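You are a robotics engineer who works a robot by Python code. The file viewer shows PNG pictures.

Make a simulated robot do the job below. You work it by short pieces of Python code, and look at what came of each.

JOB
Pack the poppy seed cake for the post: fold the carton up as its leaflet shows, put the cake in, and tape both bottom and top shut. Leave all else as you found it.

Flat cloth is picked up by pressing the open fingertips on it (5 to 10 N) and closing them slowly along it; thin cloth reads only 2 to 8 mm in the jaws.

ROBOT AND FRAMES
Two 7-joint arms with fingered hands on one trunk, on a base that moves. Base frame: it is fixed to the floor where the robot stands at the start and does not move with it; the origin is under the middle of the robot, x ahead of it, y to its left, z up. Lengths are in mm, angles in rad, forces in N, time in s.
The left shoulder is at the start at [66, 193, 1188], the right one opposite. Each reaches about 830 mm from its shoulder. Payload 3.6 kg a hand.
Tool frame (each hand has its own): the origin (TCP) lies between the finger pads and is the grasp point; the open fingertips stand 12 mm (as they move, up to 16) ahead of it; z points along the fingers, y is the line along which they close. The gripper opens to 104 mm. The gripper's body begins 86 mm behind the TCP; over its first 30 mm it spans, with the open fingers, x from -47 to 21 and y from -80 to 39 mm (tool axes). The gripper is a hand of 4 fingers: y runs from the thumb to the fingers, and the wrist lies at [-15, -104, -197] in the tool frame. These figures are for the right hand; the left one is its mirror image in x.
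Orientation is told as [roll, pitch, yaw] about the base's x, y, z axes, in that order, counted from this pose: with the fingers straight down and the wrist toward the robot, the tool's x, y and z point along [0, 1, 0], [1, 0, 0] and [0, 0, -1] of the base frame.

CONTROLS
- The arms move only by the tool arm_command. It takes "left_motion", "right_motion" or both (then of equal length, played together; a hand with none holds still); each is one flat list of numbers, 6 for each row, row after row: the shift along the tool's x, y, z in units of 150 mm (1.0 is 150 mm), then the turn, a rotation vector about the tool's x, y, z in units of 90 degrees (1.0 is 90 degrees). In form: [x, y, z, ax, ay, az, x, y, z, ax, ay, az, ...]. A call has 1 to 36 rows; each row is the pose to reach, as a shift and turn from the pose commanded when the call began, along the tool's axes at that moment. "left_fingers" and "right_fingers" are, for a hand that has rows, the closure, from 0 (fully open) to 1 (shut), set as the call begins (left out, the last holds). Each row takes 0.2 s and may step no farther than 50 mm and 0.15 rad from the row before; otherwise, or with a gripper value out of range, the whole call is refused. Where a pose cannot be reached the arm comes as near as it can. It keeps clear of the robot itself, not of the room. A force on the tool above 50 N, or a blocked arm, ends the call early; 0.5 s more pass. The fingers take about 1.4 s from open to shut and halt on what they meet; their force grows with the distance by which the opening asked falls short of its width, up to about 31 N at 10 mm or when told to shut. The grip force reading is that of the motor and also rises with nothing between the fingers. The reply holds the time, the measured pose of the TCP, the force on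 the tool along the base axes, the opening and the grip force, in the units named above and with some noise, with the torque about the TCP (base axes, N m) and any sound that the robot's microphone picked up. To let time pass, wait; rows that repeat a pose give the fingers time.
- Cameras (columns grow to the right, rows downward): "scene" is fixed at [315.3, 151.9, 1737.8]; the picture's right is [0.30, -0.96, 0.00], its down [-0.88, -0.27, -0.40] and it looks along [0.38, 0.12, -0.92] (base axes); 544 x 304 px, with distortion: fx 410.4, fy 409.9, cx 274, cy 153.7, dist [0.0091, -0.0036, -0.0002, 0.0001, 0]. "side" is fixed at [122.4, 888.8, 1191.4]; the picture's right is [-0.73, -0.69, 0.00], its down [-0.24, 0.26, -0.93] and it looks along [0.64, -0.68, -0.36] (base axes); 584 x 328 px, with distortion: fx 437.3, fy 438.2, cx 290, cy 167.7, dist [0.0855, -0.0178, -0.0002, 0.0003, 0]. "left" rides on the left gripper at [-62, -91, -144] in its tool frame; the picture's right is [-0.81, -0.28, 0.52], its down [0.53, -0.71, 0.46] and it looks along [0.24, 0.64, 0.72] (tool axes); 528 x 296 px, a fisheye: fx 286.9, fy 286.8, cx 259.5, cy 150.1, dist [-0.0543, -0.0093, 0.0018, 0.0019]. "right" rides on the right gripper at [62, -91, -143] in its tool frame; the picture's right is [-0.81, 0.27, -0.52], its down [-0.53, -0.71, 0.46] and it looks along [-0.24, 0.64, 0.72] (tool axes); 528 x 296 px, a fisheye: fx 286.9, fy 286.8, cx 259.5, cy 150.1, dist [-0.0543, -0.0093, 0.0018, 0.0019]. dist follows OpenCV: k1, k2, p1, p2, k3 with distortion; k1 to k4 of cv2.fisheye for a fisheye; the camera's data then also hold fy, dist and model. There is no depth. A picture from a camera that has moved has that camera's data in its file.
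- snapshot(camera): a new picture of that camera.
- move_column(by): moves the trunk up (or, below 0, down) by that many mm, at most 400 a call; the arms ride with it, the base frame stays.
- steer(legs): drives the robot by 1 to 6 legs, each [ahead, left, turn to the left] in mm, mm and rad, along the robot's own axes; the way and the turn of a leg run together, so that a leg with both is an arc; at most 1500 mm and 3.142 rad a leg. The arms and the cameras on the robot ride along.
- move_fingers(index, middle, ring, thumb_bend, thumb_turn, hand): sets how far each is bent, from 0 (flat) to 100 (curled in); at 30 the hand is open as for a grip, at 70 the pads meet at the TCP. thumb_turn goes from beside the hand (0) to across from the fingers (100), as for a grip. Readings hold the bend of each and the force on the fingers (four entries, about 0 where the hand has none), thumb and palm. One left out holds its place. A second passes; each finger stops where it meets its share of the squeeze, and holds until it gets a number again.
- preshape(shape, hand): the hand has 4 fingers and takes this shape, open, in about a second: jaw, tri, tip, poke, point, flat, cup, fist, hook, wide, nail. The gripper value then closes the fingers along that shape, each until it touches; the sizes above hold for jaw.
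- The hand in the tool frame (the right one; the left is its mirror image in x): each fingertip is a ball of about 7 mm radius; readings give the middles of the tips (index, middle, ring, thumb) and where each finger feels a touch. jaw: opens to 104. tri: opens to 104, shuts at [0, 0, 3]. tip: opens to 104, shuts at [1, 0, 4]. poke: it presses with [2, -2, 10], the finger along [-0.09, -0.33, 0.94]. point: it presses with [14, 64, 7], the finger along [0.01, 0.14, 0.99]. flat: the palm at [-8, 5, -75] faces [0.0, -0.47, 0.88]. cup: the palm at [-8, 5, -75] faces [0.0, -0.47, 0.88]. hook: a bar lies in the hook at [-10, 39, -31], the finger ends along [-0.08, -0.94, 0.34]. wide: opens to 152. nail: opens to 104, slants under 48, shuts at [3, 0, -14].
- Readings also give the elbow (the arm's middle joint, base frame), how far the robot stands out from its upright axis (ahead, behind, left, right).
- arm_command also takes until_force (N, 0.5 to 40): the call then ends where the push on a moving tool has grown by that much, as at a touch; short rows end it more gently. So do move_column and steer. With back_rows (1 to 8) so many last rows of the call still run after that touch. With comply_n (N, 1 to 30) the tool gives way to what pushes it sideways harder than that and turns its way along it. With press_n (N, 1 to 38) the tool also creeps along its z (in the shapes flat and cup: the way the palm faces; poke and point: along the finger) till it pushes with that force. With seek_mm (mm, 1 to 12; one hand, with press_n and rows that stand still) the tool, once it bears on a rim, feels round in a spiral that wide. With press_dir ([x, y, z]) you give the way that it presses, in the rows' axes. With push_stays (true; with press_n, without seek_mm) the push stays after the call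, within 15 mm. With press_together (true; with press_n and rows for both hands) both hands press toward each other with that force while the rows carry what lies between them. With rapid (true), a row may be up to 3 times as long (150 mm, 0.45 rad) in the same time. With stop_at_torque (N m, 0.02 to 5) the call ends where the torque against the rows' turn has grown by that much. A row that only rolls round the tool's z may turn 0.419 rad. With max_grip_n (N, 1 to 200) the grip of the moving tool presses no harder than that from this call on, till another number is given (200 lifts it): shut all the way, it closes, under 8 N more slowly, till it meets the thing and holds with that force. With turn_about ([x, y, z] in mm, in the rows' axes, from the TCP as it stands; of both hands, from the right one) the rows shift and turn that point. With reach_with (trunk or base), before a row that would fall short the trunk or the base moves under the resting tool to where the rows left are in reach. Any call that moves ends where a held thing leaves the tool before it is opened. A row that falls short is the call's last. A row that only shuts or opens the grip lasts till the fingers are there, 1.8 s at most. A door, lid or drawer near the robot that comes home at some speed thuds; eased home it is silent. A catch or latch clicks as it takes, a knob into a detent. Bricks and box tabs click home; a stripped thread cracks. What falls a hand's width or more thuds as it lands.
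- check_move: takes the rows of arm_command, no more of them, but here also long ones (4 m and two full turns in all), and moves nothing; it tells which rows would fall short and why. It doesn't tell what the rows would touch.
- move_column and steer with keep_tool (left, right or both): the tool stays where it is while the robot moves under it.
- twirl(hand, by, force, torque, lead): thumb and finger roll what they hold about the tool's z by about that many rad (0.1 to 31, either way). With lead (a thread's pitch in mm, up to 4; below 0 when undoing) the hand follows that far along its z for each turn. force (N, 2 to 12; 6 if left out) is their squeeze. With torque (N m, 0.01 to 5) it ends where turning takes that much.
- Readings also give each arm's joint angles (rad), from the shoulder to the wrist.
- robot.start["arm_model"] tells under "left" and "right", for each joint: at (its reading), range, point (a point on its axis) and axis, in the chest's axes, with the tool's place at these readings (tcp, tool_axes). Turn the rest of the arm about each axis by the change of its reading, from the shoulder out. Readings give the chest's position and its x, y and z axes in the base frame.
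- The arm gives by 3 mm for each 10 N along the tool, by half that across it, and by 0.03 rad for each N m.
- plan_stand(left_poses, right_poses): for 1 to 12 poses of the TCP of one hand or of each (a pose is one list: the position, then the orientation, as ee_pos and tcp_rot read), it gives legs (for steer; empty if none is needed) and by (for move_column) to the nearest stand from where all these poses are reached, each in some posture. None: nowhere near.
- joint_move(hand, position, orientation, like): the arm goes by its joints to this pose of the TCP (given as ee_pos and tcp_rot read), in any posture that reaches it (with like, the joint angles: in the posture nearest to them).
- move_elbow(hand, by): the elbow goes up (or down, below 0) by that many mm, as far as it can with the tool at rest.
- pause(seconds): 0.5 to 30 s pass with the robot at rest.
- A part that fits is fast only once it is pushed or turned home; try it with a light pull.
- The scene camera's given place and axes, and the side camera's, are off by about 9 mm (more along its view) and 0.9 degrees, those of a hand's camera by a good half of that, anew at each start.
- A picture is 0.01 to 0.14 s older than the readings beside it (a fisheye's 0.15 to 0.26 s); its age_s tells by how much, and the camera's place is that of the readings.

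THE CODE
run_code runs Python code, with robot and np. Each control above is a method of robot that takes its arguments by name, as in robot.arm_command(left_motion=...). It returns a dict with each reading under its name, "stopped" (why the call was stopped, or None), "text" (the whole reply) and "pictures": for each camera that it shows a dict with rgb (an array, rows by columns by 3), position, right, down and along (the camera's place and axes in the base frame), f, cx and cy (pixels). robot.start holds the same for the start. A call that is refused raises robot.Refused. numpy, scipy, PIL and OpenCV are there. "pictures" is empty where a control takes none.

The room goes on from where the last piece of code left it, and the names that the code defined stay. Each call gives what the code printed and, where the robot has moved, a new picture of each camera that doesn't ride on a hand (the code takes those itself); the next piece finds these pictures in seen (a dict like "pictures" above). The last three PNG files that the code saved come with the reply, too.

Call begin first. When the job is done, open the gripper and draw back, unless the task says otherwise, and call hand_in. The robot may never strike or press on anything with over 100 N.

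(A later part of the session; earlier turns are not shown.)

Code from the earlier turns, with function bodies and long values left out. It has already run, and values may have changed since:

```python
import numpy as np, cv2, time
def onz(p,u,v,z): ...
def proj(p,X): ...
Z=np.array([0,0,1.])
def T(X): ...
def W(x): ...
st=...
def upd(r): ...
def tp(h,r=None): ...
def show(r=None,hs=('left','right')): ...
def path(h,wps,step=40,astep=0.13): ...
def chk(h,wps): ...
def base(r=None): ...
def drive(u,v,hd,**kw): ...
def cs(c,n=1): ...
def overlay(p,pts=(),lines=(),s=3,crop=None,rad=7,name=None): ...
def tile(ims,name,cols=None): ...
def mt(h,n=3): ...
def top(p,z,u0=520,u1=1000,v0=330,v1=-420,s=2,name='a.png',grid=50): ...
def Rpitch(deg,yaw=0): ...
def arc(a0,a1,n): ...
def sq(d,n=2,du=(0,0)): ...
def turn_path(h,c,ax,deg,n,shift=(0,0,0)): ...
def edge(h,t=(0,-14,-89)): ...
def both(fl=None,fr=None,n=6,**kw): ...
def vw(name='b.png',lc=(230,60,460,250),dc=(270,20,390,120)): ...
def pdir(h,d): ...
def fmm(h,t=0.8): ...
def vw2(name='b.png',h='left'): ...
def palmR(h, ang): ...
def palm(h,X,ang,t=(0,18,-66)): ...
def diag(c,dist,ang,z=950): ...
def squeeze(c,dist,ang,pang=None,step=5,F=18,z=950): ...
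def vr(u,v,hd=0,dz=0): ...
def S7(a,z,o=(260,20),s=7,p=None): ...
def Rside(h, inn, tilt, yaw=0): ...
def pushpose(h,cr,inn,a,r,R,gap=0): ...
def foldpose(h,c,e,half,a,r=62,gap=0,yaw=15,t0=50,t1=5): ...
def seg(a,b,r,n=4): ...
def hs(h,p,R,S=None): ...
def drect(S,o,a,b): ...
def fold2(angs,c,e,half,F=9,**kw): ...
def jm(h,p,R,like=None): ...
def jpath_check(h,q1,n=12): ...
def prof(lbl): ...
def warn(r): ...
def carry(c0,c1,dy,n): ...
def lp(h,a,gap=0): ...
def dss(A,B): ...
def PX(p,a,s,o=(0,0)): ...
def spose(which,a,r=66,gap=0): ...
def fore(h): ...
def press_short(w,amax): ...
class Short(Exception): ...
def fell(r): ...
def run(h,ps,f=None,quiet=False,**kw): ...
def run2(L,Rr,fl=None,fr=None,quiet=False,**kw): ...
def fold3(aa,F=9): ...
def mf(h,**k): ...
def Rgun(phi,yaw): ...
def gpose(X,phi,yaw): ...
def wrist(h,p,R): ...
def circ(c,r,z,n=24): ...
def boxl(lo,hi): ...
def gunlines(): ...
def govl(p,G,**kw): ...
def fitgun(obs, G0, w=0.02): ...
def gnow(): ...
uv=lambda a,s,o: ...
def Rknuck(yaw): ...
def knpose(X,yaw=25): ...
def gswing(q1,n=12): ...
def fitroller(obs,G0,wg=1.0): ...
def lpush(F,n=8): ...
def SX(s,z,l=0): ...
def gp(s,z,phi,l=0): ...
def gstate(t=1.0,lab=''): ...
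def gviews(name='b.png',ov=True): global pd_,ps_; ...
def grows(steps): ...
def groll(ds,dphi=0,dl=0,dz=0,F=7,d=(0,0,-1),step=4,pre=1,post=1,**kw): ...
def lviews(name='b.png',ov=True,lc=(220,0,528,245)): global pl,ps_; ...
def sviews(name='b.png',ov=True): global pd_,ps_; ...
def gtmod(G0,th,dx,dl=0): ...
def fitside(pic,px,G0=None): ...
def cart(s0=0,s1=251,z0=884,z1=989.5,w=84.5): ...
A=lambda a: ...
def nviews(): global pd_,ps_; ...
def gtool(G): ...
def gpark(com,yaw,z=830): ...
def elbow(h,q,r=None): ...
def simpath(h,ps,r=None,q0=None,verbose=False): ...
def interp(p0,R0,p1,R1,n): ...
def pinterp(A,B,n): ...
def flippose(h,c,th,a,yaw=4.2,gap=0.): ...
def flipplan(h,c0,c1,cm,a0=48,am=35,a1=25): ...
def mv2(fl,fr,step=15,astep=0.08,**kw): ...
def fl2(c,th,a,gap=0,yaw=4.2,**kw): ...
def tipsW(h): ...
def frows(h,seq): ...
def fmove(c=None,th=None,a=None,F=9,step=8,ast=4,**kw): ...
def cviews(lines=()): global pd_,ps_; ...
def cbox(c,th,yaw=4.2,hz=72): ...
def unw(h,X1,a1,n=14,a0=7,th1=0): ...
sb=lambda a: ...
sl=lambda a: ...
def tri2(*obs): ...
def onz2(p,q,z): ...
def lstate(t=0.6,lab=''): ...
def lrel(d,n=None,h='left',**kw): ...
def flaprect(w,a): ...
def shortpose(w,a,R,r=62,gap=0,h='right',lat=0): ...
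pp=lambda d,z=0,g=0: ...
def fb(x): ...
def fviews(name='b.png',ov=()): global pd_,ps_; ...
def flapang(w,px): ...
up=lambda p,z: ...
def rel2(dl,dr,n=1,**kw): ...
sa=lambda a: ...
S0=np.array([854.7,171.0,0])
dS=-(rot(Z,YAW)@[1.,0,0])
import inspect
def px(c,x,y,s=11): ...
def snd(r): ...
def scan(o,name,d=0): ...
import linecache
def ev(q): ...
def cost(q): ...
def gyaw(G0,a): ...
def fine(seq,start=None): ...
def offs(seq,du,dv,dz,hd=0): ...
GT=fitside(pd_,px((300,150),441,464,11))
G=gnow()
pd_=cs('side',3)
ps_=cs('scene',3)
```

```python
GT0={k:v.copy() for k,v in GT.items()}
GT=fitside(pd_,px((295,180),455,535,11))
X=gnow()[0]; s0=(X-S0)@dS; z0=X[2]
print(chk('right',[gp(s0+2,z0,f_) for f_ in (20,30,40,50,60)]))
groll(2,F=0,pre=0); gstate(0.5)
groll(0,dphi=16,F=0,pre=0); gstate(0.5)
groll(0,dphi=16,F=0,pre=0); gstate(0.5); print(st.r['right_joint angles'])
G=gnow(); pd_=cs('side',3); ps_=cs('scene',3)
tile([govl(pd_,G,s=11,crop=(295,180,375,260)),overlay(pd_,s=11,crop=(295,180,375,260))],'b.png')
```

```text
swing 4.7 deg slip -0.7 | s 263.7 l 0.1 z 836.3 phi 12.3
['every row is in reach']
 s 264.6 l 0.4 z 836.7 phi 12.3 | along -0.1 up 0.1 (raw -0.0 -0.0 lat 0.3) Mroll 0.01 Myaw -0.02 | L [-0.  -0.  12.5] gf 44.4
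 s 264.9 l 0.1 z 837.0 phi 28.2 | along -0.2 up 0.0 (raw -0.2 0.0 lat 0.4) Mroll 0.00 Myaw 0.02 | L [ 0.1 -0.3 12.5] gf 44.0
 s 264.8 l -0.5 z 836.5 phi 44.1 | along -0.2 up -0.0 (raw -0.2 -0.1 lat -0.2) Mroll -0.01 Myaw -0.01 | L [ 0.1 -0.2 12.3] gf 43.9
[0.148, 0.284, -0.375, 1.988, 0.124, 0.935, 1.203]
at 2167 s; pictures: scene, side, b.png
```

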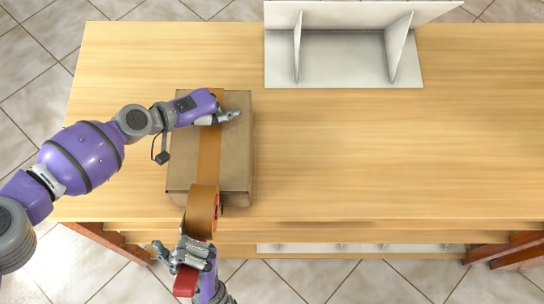

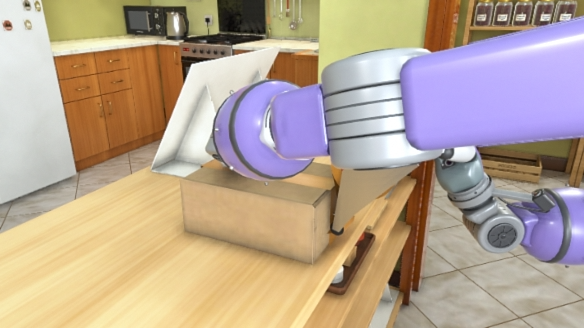

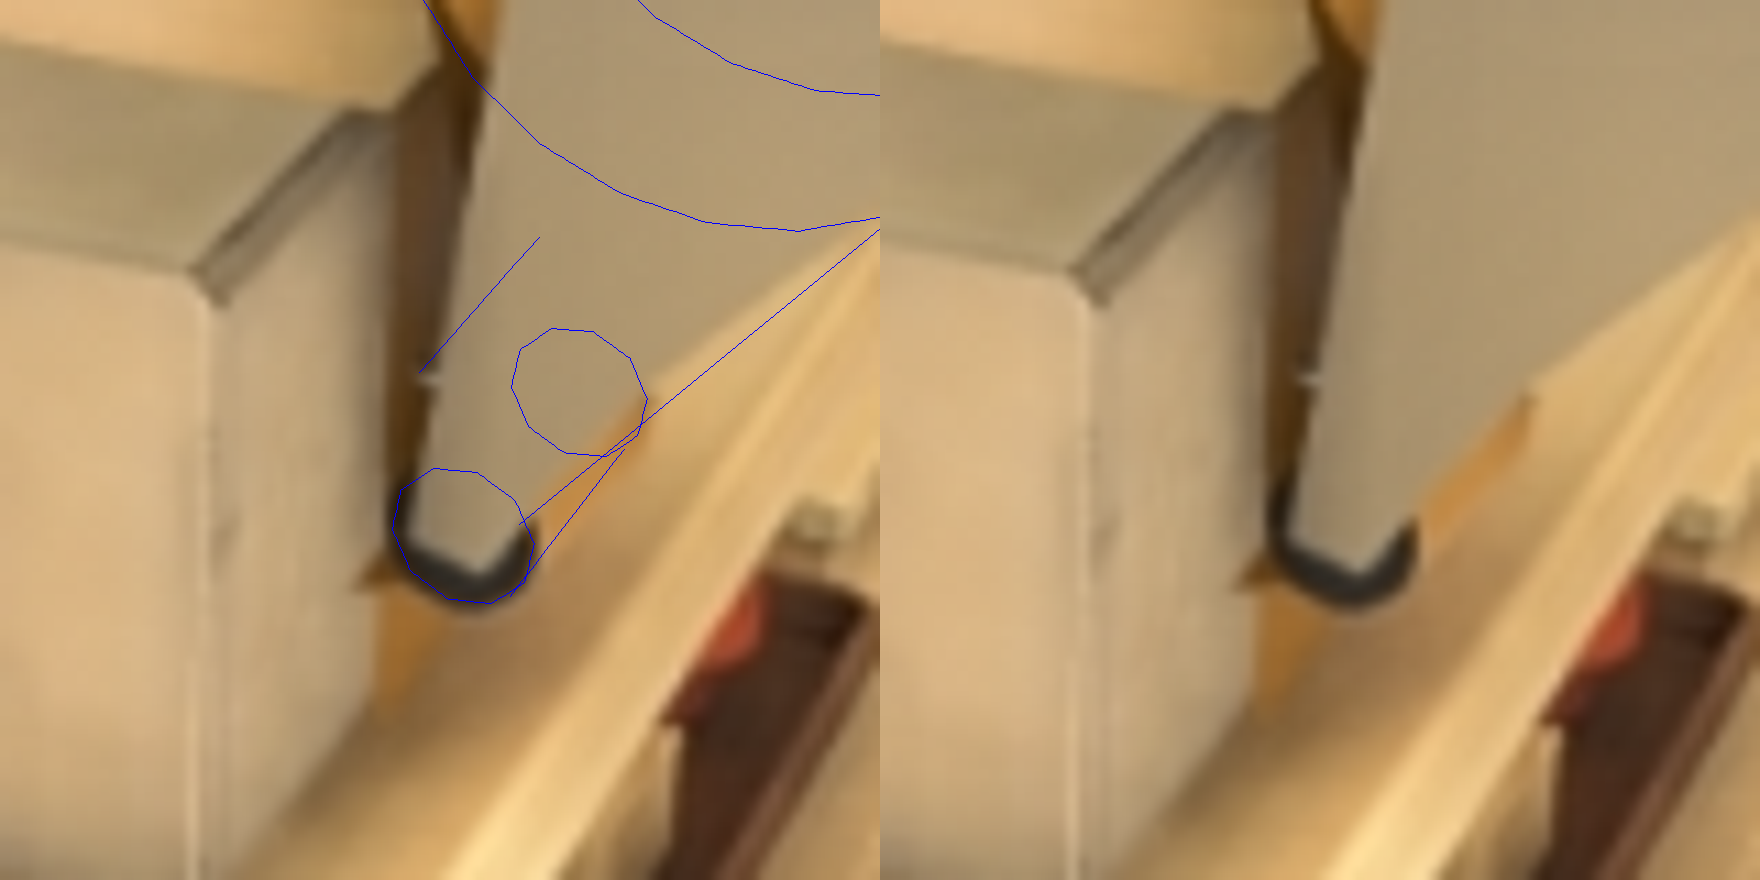

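```python
groll(0,dz=10,F=0,pre=0,step=2); gstate(0.5)
cut=False
for k in range(4):
    r=groll(0,dphi=3.2,F=0,pre=0); t_=r['text']; f=gstate(0.6)
    if 'snap' in t_+st.r['text']: cut=True; break
    if f[0]>2.5: break
if not cut:
  for k in range(6):
    r=groll(-2,dz=0.5,F=0,pre=0); t_=r['text']; f=gstate(0.6)
    if 'snap' in t_+st.r['text']: cut=True; break
    if f[0]>3: break
print(cut)
G=gnow(); pd_=cs('side',3)
tile([govl(pd_,G,s=11,crop=(295,170,375,250)),overlay(pd_,s=11,crop=(295,170,375,250))],'b.png')
```

```text
s 265.6 l -1.2 z 846.4 phi 44.1 | along -0.2 up 0.3 (raw -0.4 0.4 lat 0.0) Mroll -0.00 Myaw 0.01 | L [-0.1  0.1 12.4] gf 43.9
 s 265.8 l 1.0 z 845.6 phi 47.4 | along 0.0 up 0.2 (raw 0.2 0.1 lat 0.2) Mroll -0.02 Myaw -0.01 | L [-0.1 -0.2 12.6] gf 43.3
 s 265.1 l 0.4 z 846.5 phi 50.5 | along -0.0 up 0.2 (raw -0.1 0.2 lat 0.2) Mroll -0.00 Myaw 0.01 | L [ 0.1 -0.3 12.3] gf 43.9
  !! heard: snap
 s 265.0 l -0.3 z 845.5 phi 53.9 | along 0.4 up 0.2 (raw 0.4 0.2 lat 0.0) Mroll -0.07 Myaw -0.01 | L [-0.2  0.1 12.6] gf 44.1
True
at 2174 s; pictures: scene, side, b.png
```

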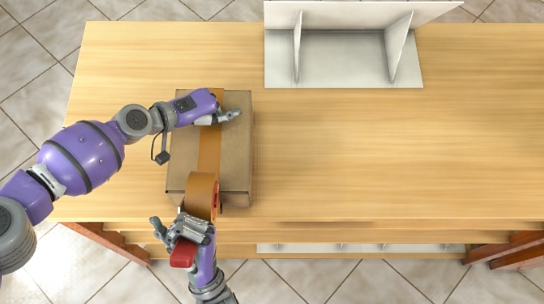

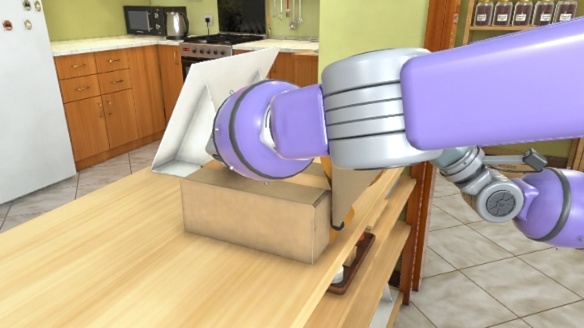

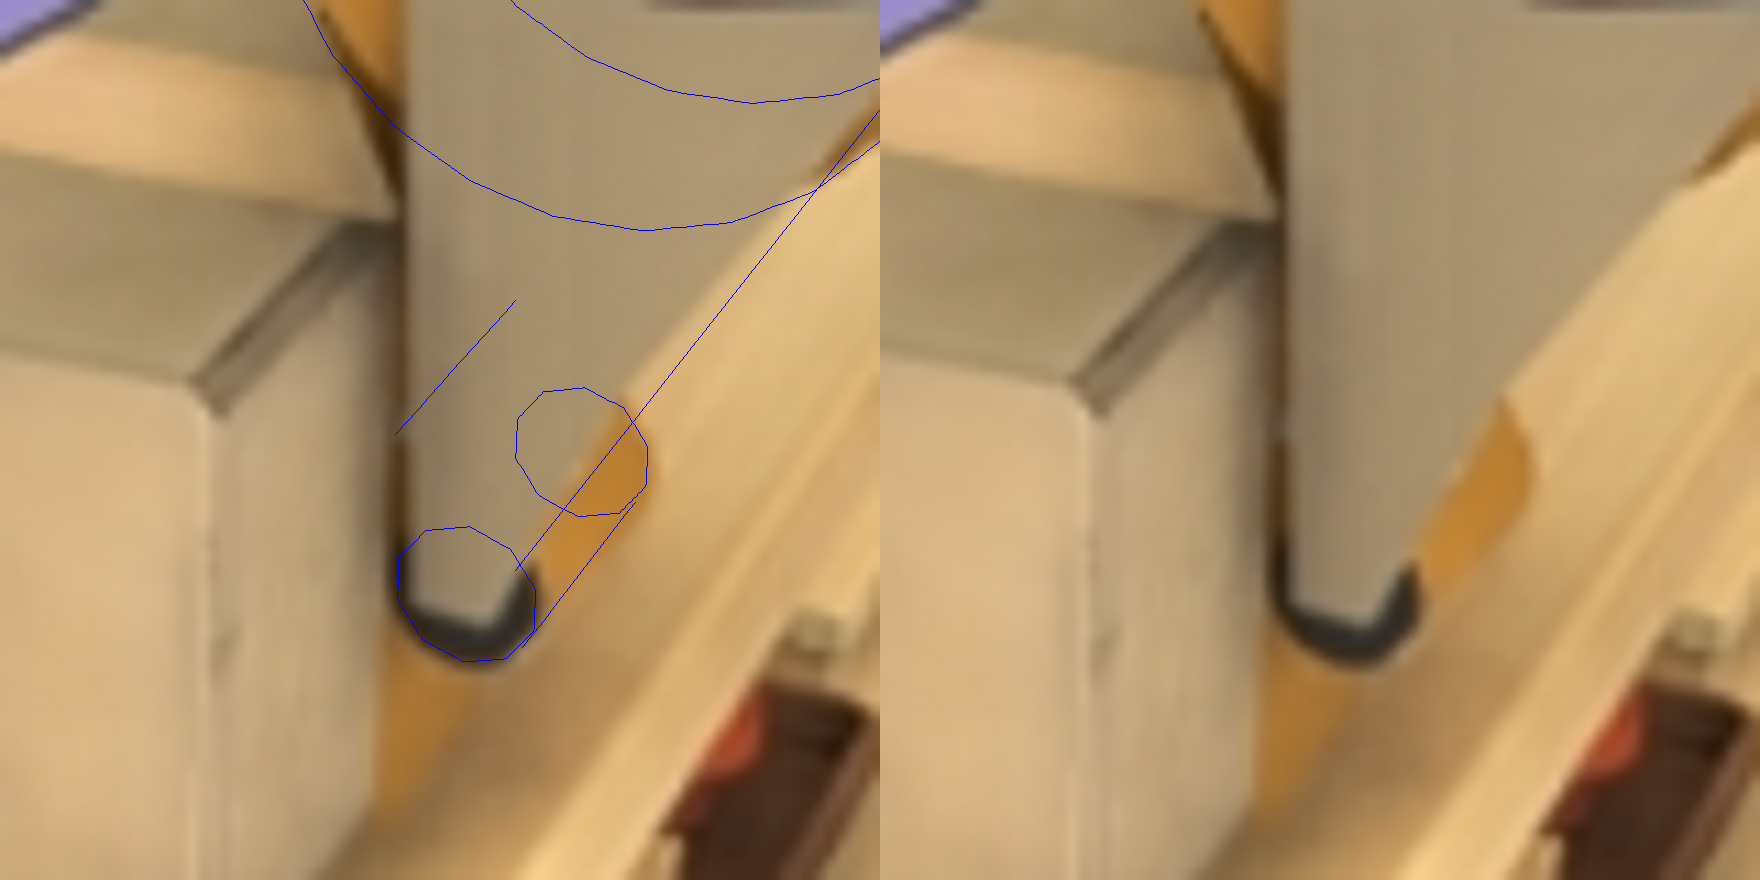

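```python
groll(12,F=0,pre=0,step=3); gstate(0.6)
groll(25,dphi=-15,dz=8,F=0,pre=0,step=4); gstate(0.6)
P,R=tp('left')
run('left',[(P+Z*k,R) for k in (1,2,4,7,11,18,28,40,55,70)],quiet=True); lstate()
ps_=cs('scene',3); pd_=cs('side',3)
tile([overlay(ps_,s=6,crop=(140,75,290,225)),overlay(pd_,s=4.8,crop=(170,130,380,280))],'b.png')
```

```text
s 276.2 l 0.7 z 845.9 phi 53.7 | along -0.2 up 0.0 (raw -0.3 0.1 lat 0.1) Mroll -0.04 Myaw 0.02 | L [-0.6 -0.1 12.6] gf 43.5
 s 301.1 l 0.8 z 853.6 phi 38.8 | along 0.2 up 0.5 (raw 0.2 0.5 lat 0.0) Mroll -0.02 Myaw 0.02 | L [-0.1  0.1 12.2] gf 44.2
 [797.1 158.  939.2] F [-0.2 -0.1 -0.3] M [-0.01 -0.01  0.  ] gap 0.0 gf 31.2 [0.1, 0.0, 0.0, 0.1, 0.1, 0.1]
at 2182 s; pictures: scene, side
```

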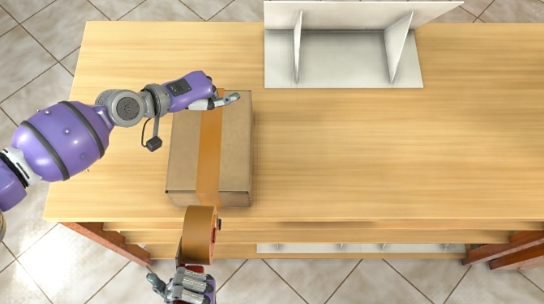

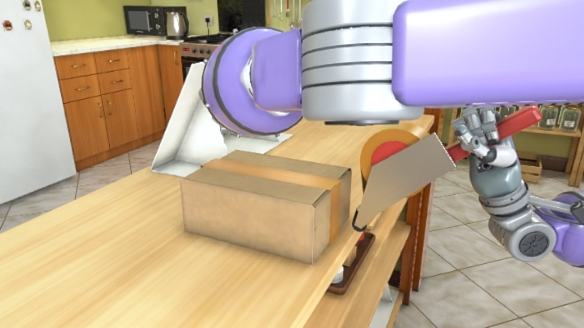

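```python
tile([overlay(ps_,s=6,crop=(140,75,290,225)),overlay(pd_,s=4.6,crop=(170,130,380,280))],'b.png')
overlay(pd_,s=10,crop=(290,160,380,275),name='a.png');None
```

```text
at 2182 s; pictures: b.png, a.png
```

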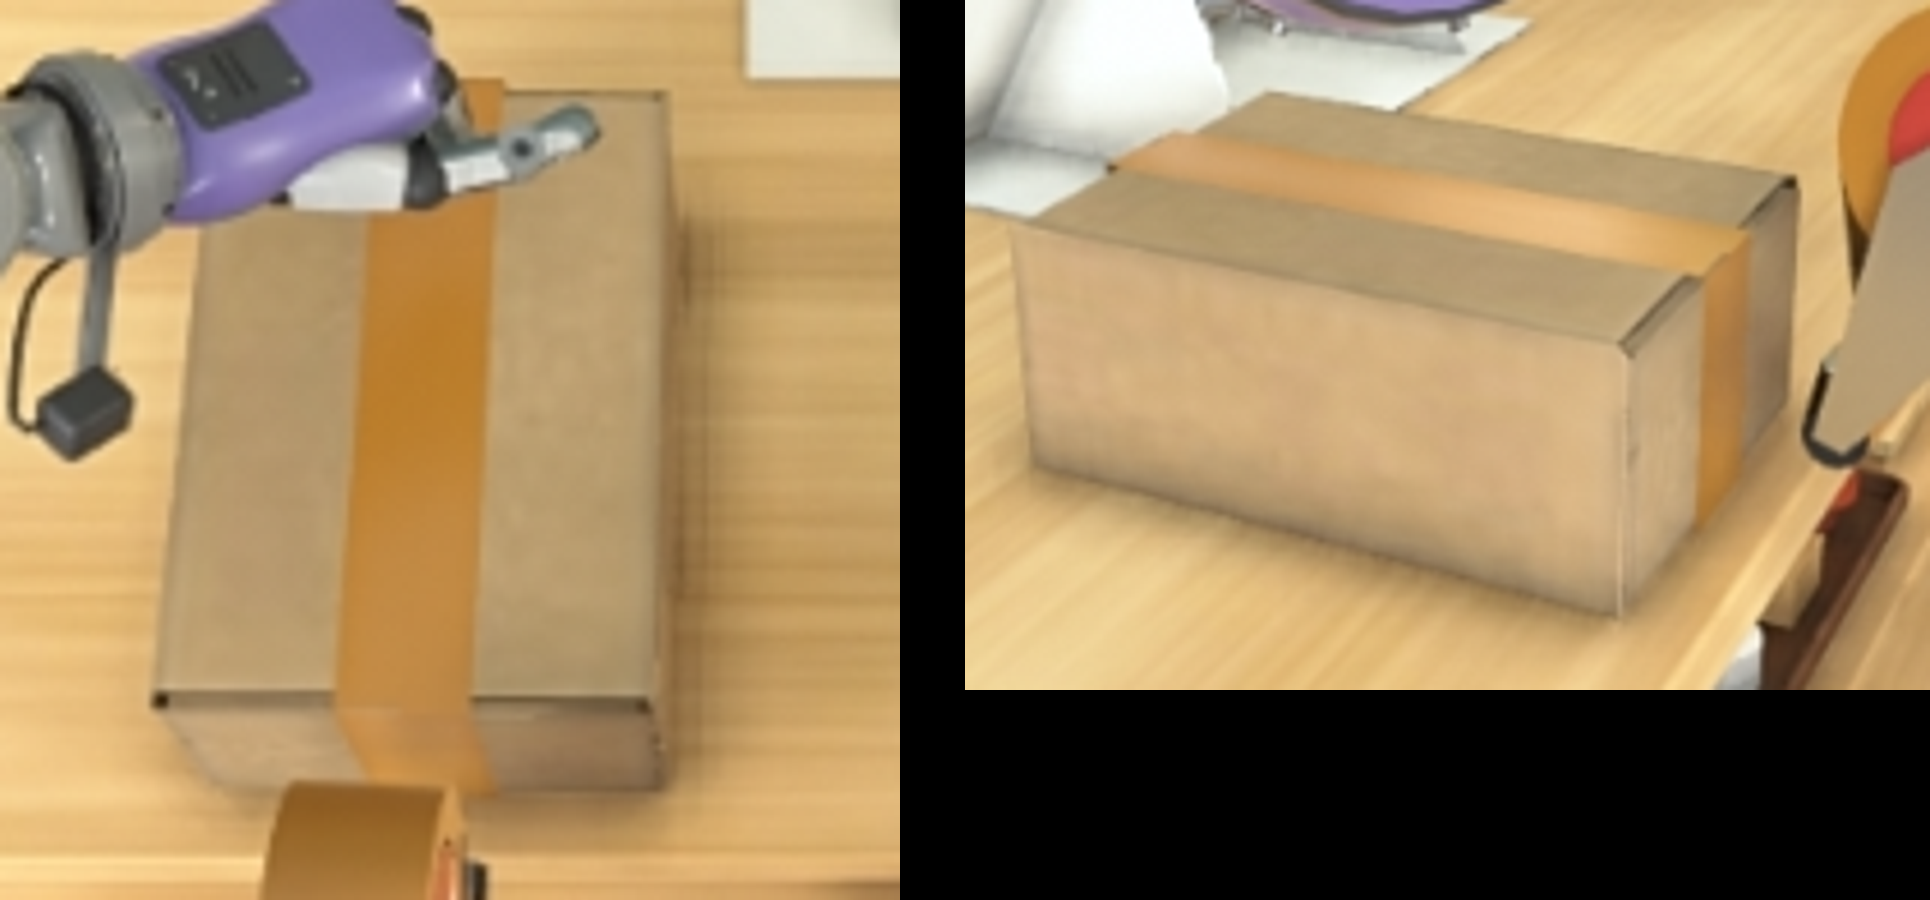

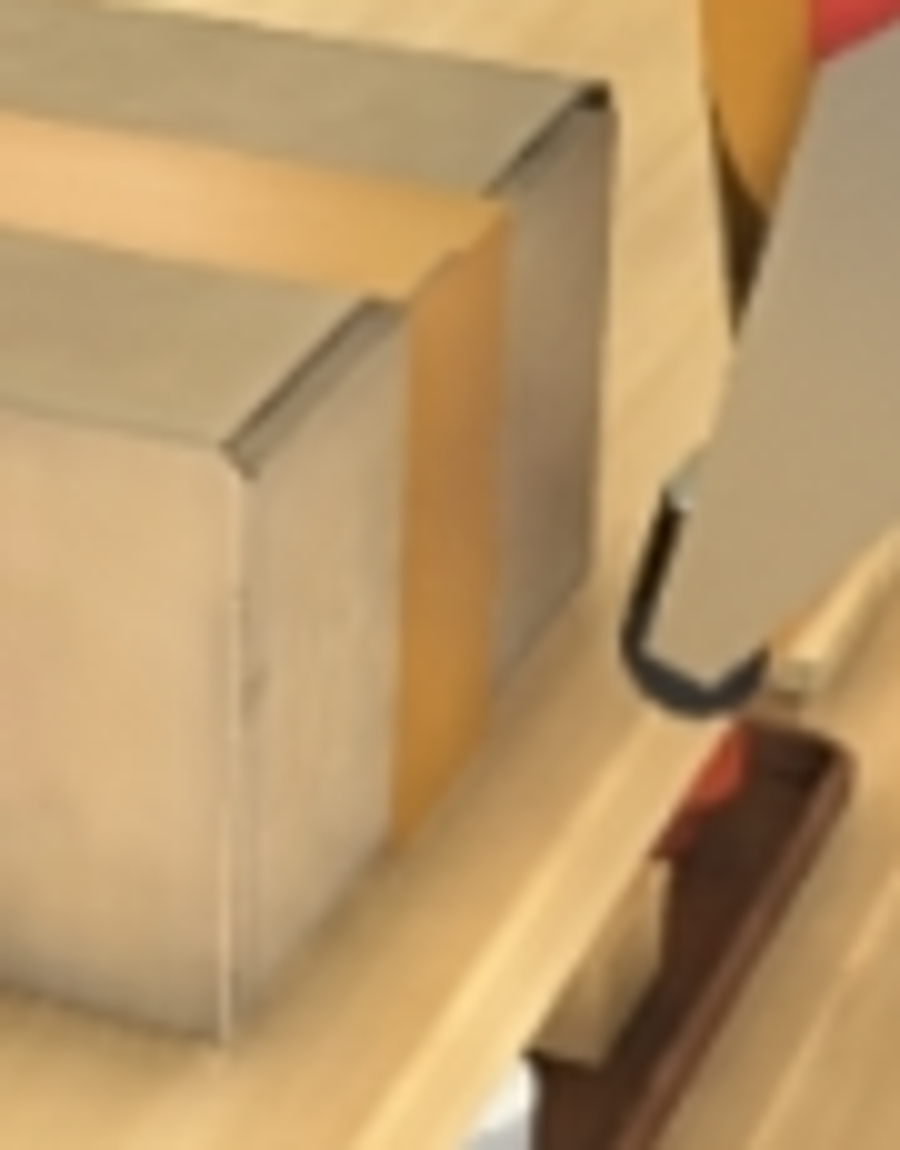

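```python
P,R=tp('left'); Lw=[(P+[-20,30,80],R),(np.array([640,330,1090.]),R)]; print(chk('left',Lw))
run('left',path('left',Lw,step=25),quiet=True)
r=upd(robot.move_elbow(hand='left',by=-200)); print(T(r['left_elbow']),r['left_joint angles'])
Rw=[gp(305,920,35),gp(270,1000,35)]; print(chk('right',Rw)); o=simpath('right',fine(Rw)[::3],verbose=True)
run('right',path('right',Rw,step=15,astep=0.05),quiet=True); show(); print(st.r['stands out'])
```

```text
['every row is in reach']
[ 380.858  692.946 1122.5  ] [1.642, 0.855, -0.941, 1.955, 1.412, -0.899, 0.038]
['every row is in reach']
0.0 [ 0.02  0.32 -0.38  2.1   0.07  1.05  1.18] [ 69.  -4. 906.]
0.0 [ 0.01  0.34 -0.37  2.21  0.06  0.99  1.18] [ 67. -11. 909.]
0.0 [ 0.05  0.34 -0.35  2.29  0.08  0.89  1.19] [ 77. -12. 906.]
0.0 [ 0.11  0.33 -0.34  2.36  0.1   0.76  1.2 ] [ 96.  -8. 899.]
0.0 [ 0.19  0.31 -0.33  2.41  0.12  0.63  1.21] [119.  -2. 892.]
left T [ 640.8  329.8 1090.5] x [ 0.82  0.58 -0.  ] y [ 0.53 -0.75  0.41] z [ 0.23 -0.33 -0.91] F [0.3 0.1 0.4] M [-0.02 -0.03  0.  ] gap 0.0 gf 31.0 ff [0.0, 0.0, 0.0, 0.0, 0.0, 0.0] q [ 1.64  0.86 -0.94  1.96  1.41 -0.9   0.04]
right T [ 419.7  218.9 1190.8] x [-0.92 -0.02  0.39] y [ 0.33 -0.61  0.73] z [0.22 0.8  0.56] F [-0.1  0.3 -3.3] M [ 0.21  0.4  -0.02] gap 37.9 gf 44.6 ff [19.6, 18.9, 14.0, 0.0, 0.0, 37.1] q [ 0.2   0.32 -0.33  2.41  0.13  0.63  1.19]
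  > right_touch: [[6.0, -9.6, -49.6], [-9.6, -13.2, -50.4], [-23.0, -17.2, -56.4], -]
[571.0, 260.0, 489.0, 347.0]
at 2190 s; pictures: scene, side
```

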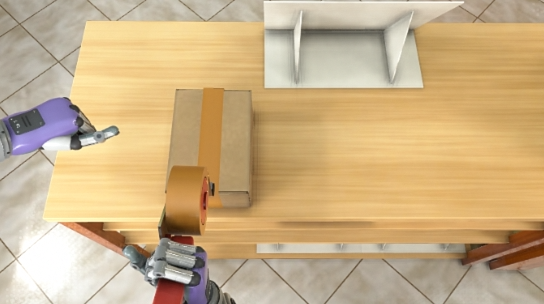

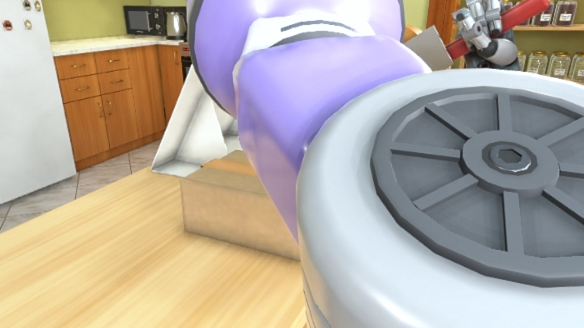

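```python
drive(87,-129,0); print(base())
P,R=tp('left'); Lw=[(np.array([560,60,1110.]),R)]; print(chk('left',Lw)); run('left',path('left',Lw,step=25),quiet=True)
Gk=gpark((619,-355),0); B=gtool(Gk); Bh=(B[0]+Z*250,B[1]); A1=gpose((700,-260,1010),45,0)
print(B[0].round(),chk('right',[A1,Bh]))
ps=path('right',[A1,Bh],step=20,astep=0.08); o=simpath('right',ps[::3]+[ps[-1]],verbose=True)
for p,R in ps[::3]:
    X=p+R@GT['p']; Rg=R@GT['R']
    print(X.round(), (X+Rg@[104,55,0]).round(), (X+Rg@[295,27,0]).round())
show()
```

```text
base (array([ 88.632, -66.114]), 0.006299999999999972) stopped in leg 2: the robot was blocked (no touch is felt but through what it carries); the commanded pose is now the measured one
(array([ 88.632, -66.114]), 0.006299999999999972)
['every row is in reach']
[ 497. -352.  778.] ['every row is in reach']
0.0 [ 0.23  0.32 -0.3   2.39  0.16  0.6   1.22] [ 116. -354.  893.]
0.0 [ 0.36  0.33 -0.22  2.32  0.24  0.5   1.29] [ 156. -360.  892.]
0.0 [ 0.49  0.36 -0.16  2.22  0.31  0.42  1.35] [ 195. -370.  898.]
0.0 [ 0.63  0.4  -0.14  2.09  0.35  0.37  1.41] [ 234. -382.  910.]
0.0 [ 0.64  0.68 -0.18  1.97  0.3   0.62  1.56] [ 228. -456.  953.]
0.0 [ 0.68  0.87 -0.23  1.84  0.2   0.86  1.67] [ 229. -498.  994.]
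0.0 [ 0.75  0.98 -0.3   1.7   0.08  1.08  1.74] [ 236. -519. 1026.]
0.0 [ 0.85  1.05 -0.36  1.57 -0.07  1.28  1.78] [ 245. -529. 1048.]
0.0 [ 0.96  1.08 -0.42  1.47 -0.22  1.46  1.78] [ 256. -534. 1065.]
0.0 [ 1.05  1.11 -0.47  1.42 -0.39  1.61  1.75] [ 263. -536. 1078.]
0.0 [ 1.12  1.13 -0.52  1.41 -0.56  1.71  1.7 ] [ 267. -539. 1090.]
0.0 [ 1.13  1.14 -0.53  1.42 -0.62  1.74  1.68] [ 267. -541. 1093.]
[ 582. -189. 1002.] [ 530. -190. 1107.] [ 359. -191. 1197.]
[ 622. -213. 1004.] [ 575. -213. 1112.] [ 409. -214. 1210.]
[ 661. -237. 1007.] [ 620. -237. 1117.] [ 460. -237. 1224.]
[ 700. -260. 1010.] [ 665. -260. 1122.] [ 510. -260. 1238.]
[ 712. -309. 1008.] [ 668. -290. 1115.] [ 503. -282. 1216.]
[ 725. -351. 1014.] [ 669. -315. 1111.] [ 496. -302. 1196.]
[ 735. -383. 1024.] [ 669. -334. 1108.] [ 488. -321. 1175.]
[ 743. -406. 1038.] [ 666. -348. 1105.] [ 479. -338. 1154.]
[ 748. -419. 1053.] [ 660. -356. 1101.] [ 470. -354. 1133.]
[ 748. -422. 1067.] [ 652. -360. 1095.] [ 460. -369. 1111.]
[ 743. -417. 1078.] [ 641. -360. 1084.] [ 449. -382. 1088.]
left T [ 558.3   47.7 1111.6] x [ 0.82  0.57 -0.  ] y [ 0.52 -0.75  0.41] z [ 0.23 -0.33 -0.91] F [-0.3 -0.1  0.5] M [ 0.02 -0.04  0.01] gap 0.0 gf 31.5 ff [0.0, 0.0, 0.1, 0.1, 0.0, 0.0] q [ 1.57  1.17 -0.81  2.18  1.63 -0.88 -0.02]
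right T [ 404.8 -130.6 1191.1] x [-0.92 -0.02  0.39] y [ 0.32 -0.6   0.73] z [0.22 0.8  0.56] F [-0.5 -0.2 -4.4] M [0.24 0.38 0.02] gap 37.5 gf 44.9 ff [19.9, 18.8, 14.0, 0.0, 0.1, 37.0] q [ 0.2   0.32 -0.33  2.41  0.13  0.63  1.19]
  > right_touch: [[4.6, -10.5, -49.0], [-10.1, -13.7, -50.5], [-22.9, -17.0, -56.2], -]
at 2200 s; pictures: scene, side
```

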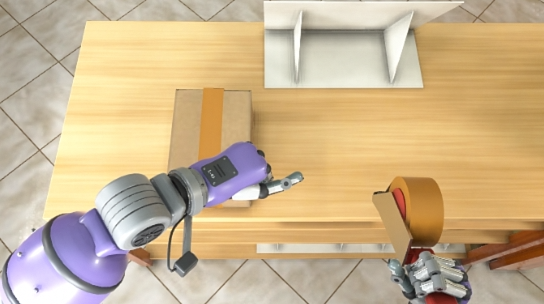

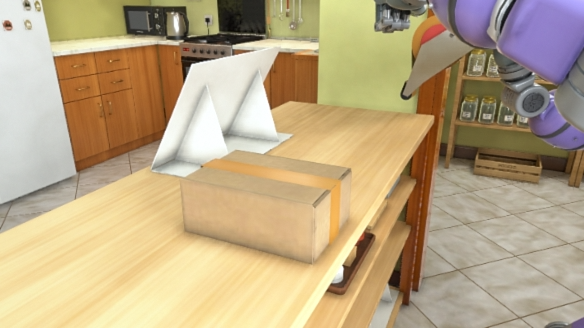

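```python
print(st.r['stands out'],T(st.r['right_elbow']),T(st.r['left_elbow']),T(st.r['chest position']))
pd_=cs('side',3); pl=cs('left',2); pr=cs('right',2)
pts=[T(st.r['right_elbow']),np.array([116,-440,890.]),np.array([116,-440,0.]),np.array([88,-326,0.]),np.array([584,-755,800.])]
print([proj(pd_,W(p))[0].round() for p in pts])
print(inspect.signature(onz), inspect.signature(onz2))
overlay(pd_,s=5,crop=(384,0,584,328),name='a.png')
tile([overlay(pl,s=1.85),overlay(pr,s=1.85)],'b.png')
```

```text
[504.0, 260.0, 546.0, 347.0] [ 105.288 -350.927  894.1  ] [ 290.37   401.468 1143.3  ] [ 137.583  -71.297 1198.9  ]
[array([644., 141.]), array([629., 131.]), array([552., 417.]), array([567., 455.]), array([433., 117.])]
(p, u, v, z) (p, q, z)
at 2200 s; pictures: a.png, b.png
```

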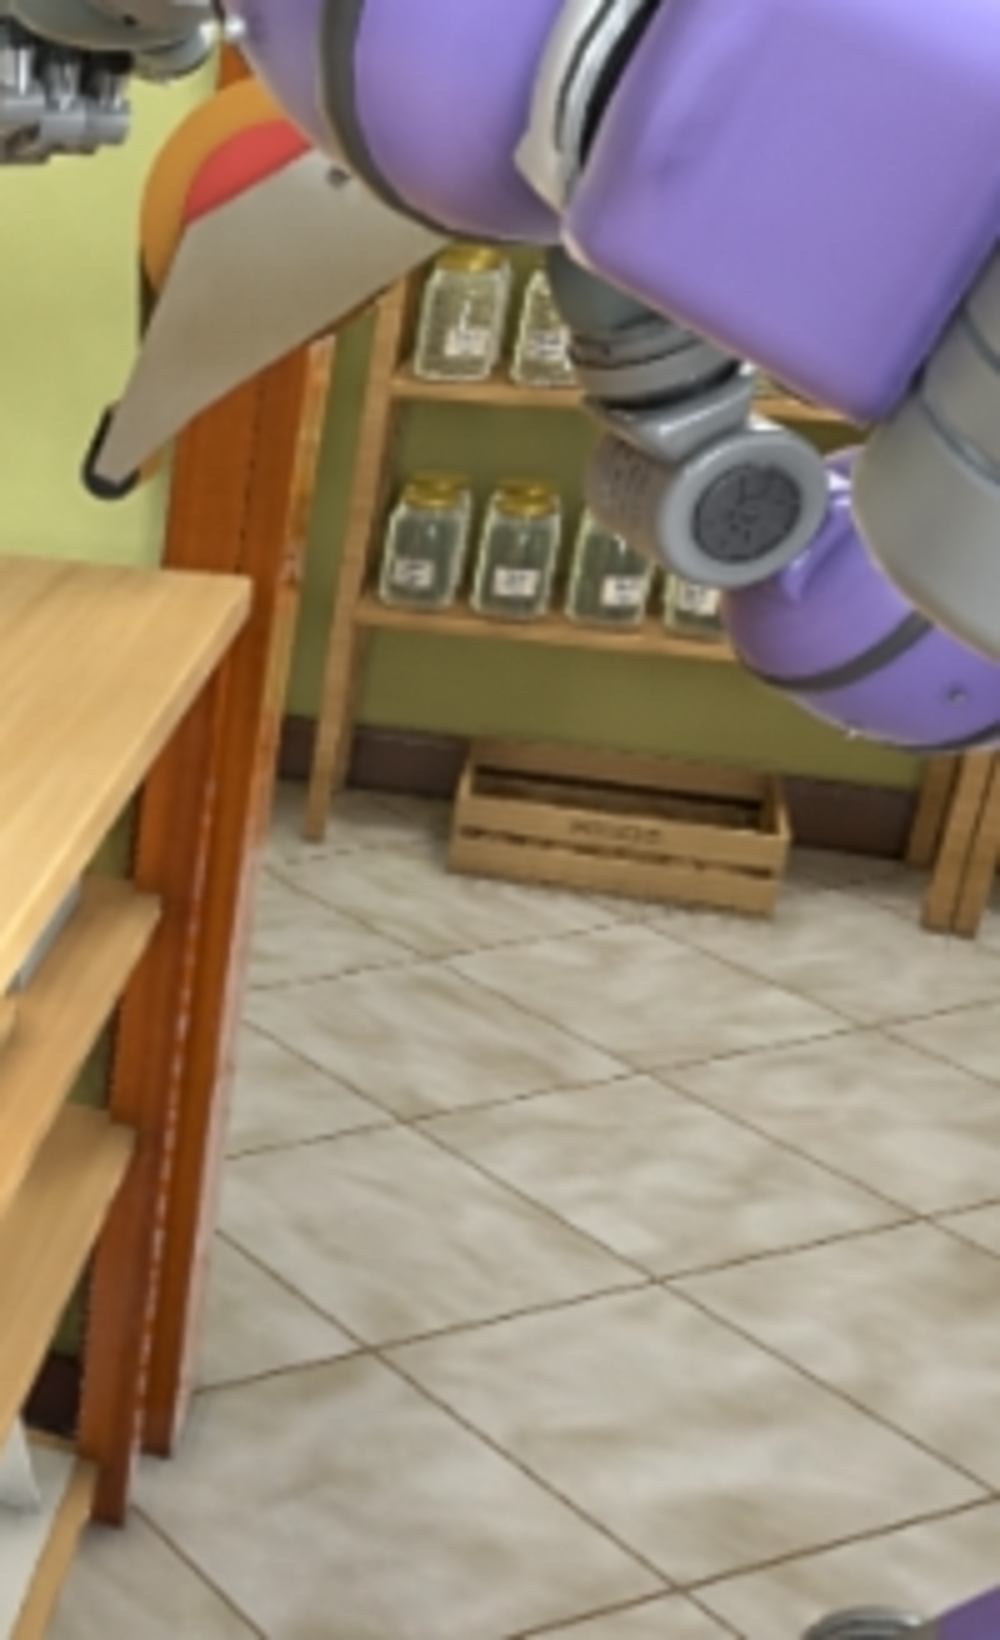

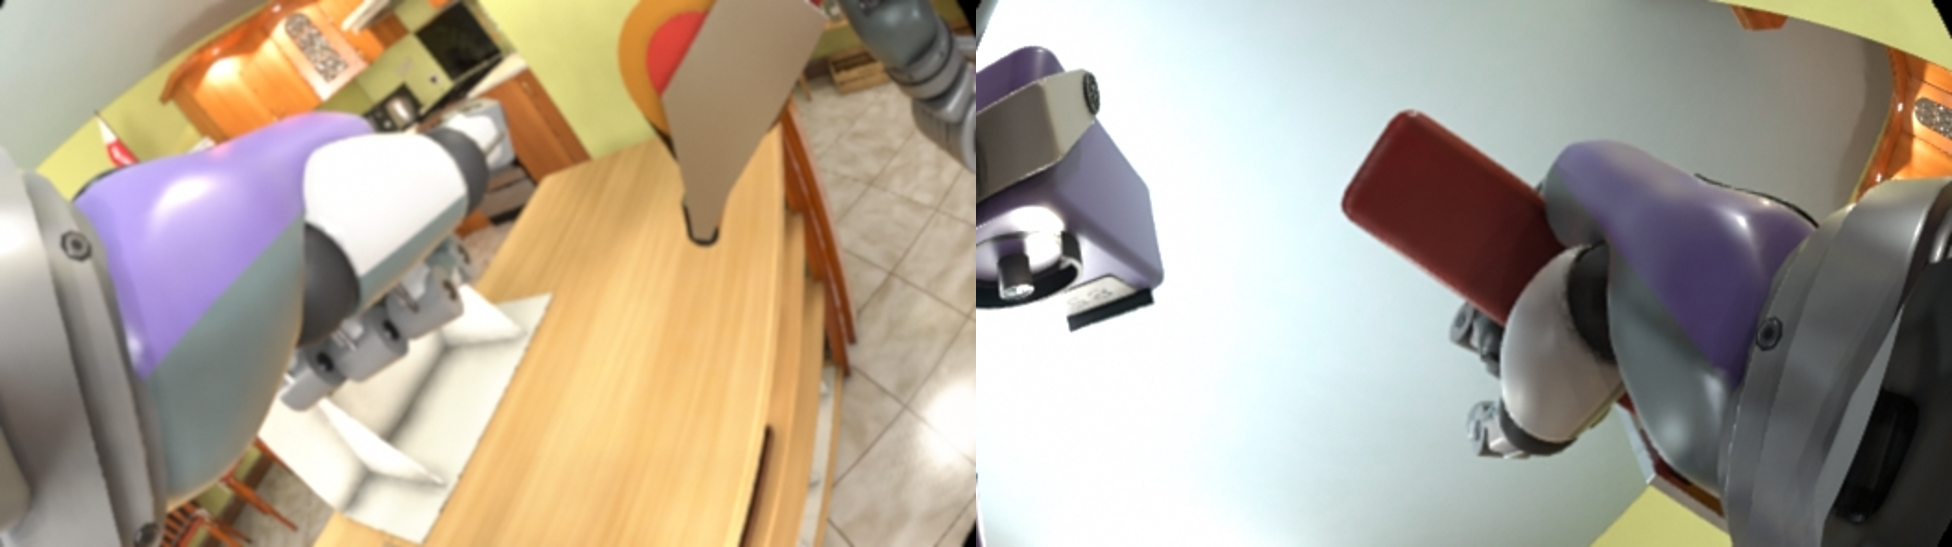

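```python
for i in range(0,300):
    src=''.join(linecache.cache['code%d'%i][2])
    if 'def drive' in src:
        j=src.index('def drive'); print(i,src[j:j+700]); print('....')
import dis
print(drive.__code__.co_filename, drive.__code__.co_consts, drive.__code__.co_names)
G=gnow(); ps_=cs('scene',2)
tile([govl(ps_,G,s=5,crop=(340,150,520,304)),govl(pd_,G,s=5,crop=(384,0,564,154))],'b.png')
```

```text
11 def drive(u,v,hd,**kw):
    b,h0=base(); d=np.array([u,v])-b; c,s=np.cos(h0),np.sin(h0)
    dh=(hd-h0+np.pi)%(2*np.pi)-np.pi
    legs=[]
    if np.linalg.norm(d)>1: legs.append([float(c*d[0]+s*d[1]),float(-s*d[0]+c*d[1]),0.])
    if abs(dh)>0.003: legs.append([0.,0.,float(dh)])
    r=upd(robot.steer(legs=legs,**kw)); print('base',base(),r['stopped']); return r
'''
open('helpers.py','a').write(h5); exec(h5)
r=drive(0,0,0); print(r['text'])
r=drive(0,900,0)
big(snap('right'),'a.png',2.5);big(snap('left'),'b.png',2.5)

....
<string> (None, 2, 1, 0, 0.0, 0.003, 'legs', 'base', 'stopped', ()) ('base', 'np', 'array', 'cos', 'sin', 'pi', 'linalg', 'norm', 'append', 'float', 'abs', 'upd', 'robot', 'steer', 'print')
at 2200 s; pictures: b.png
```

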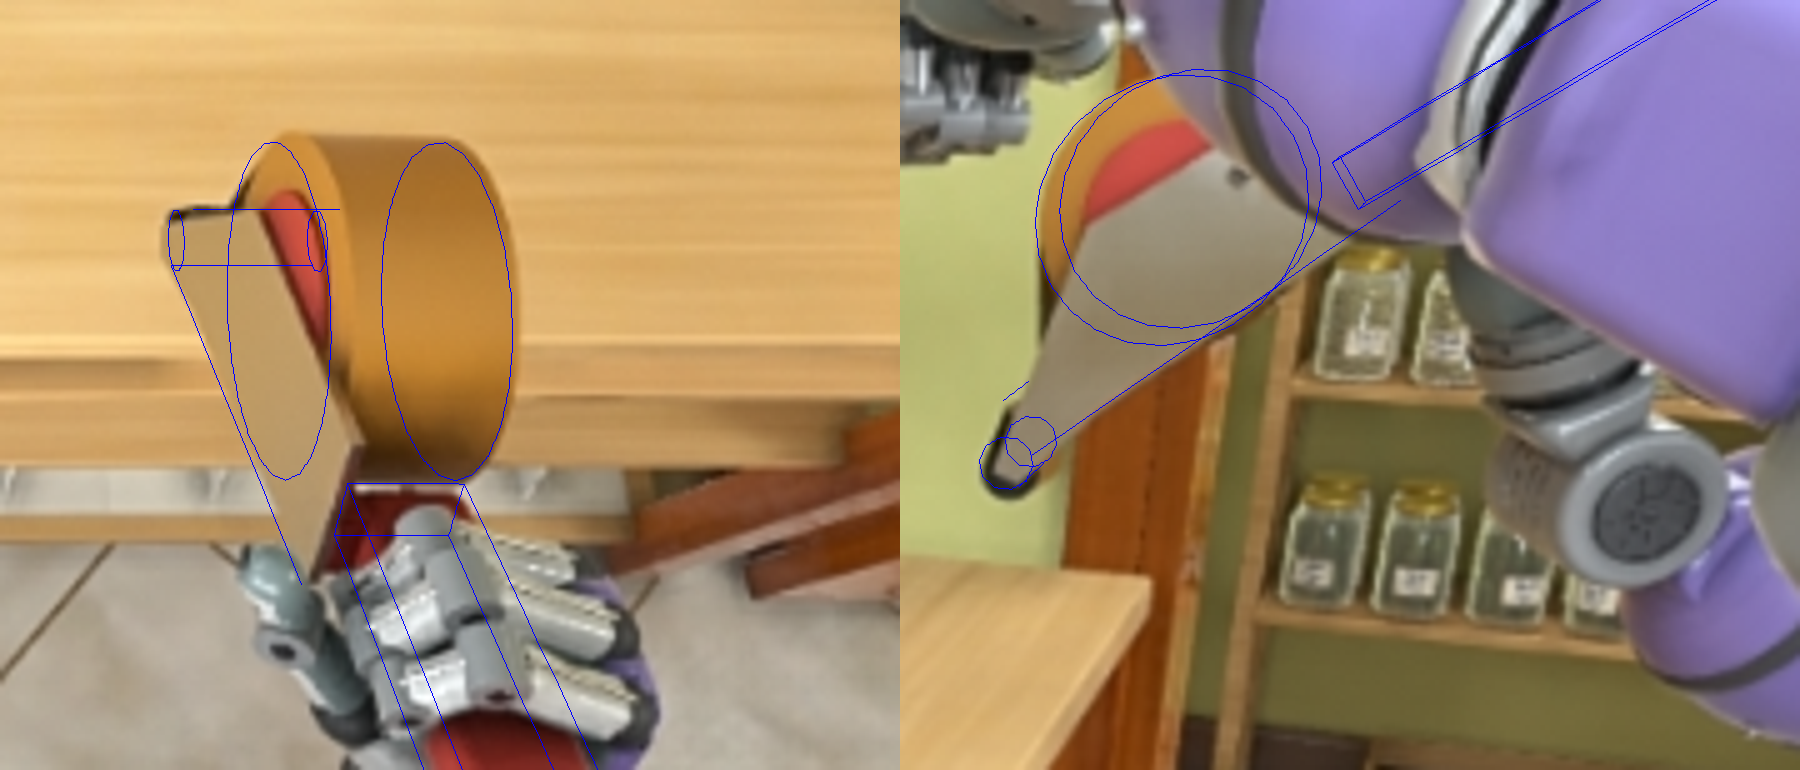

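```python
Gk=gpark((619,-292),0); B=gtool(Gk); Bh=(B[0]+Z*240,B[1]); A1=gpose((700,-215,1010),45,0)
print(B[0].round(),chk('right',[A1,Bh]))
ps=path('right',[A1,Bh],step=20,astep=0.08); o=simpath('right',ps[::4]+[ps[-1]],verbose=True)
mf('right',index=100,middle=100,ring=100)
run('right',ps); print(T(st.r['right_elbow']))
ps_=cs('scene',3); pd_=cs('side',3); G=gnow(); print(G)
tile([govl(ps_,G,s=4.5,crop=(380,100,544,304)),govl(pd_,G,s=4.5,crop=(330,0,550,160))],'b.png')
```

```text
[ 497. -289.  778.] ['every row is in reach']
0.0 [ 0.24  0.31 -0.31  2.39  0.16  0.59  1.21] [ 119. -351.  891.]
0.0 [ 0.45  0.29 -0.25  2.26  0.24  0.43  1.28] [ 182. -346.  889.]
0.0 [ 0.66  0.29 -0.22  2.1   0.29  0.32  1.34] [ 243. -347.  900.]
0.0 [ 0.69  0.66 -0.28  1.98  0.23  0.6   1.53] [ 241. -448.  951.]
0.0 [ 0.77  0.89 -0.36  1.83  0.09  0.88  1.65] [ 245. -499. 1002.]
0.0 [ 0.88  1.01 -0.45  1.69 -0.08  1.13  1.72] [ 254. -520. 1039.]
0.0 [ 1.01  1.07 -0.53  1.6  -0.29  1.33  1.75] [ 264. -530. 1063.]
0.0 [ 1.11  1.1  -0.6   1.57 -0.51  1.48  1.73] [ 270. -535. 1081.]
0.0 [ 1.15  1.12 -0.63  1.59 -0.62  1.53  1.71] [ 271. -537. 1088.]
{'index': 100, 'middle': 100, 'ring': 100} [94.0, 95.0, 94.0, 44.0, 100.0] [[5.0, -11.9, -46.9], [-9.3, -12.6, -48.1], [-24.1, -17.9, -52.3], [-22.3, -11.6, -1.4]] [21.0, 18.6, 11.4, 0.0, 0.0, 35.9] [[5.4, -10.1, -49.9], [-10.2, -14.0, -51.3], [-24.2, -15.9, -54.3], None] None
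right T [ 497.7 -288.3 1017.6] x [-0.98 -0.2   0.02] y [-0.15  0.78  0.61] z [-0.14  0.59 -0.79] F [-0.1 -0.4 -4.3] M [0.04 0.51 0.01] gap 38.2 gf 41.7 ff [19.0, 18.9, 12.3, 0.1, 0.0, 32.4] q [ 1.19  1.14 -0.69  1.58 -0.6   1.52  1.7 ]
  > right_touch: [[5.4, -9.9, -51.7], [-10.1, -13.6, -51.6], [-23.9, -16.0, -55.0], -]
[ 270.191 -539.414 1094.1  ]
(array([ 740.701, -351.49 , 1067.618]), array([[-1.   ,  0.003, -0.008],
       [ 0.003,  1.   , -0.   ],
       [ 0.008, -0.   , -1.   ]]))
at 2208 s; pictures: scene, side, b.png
```

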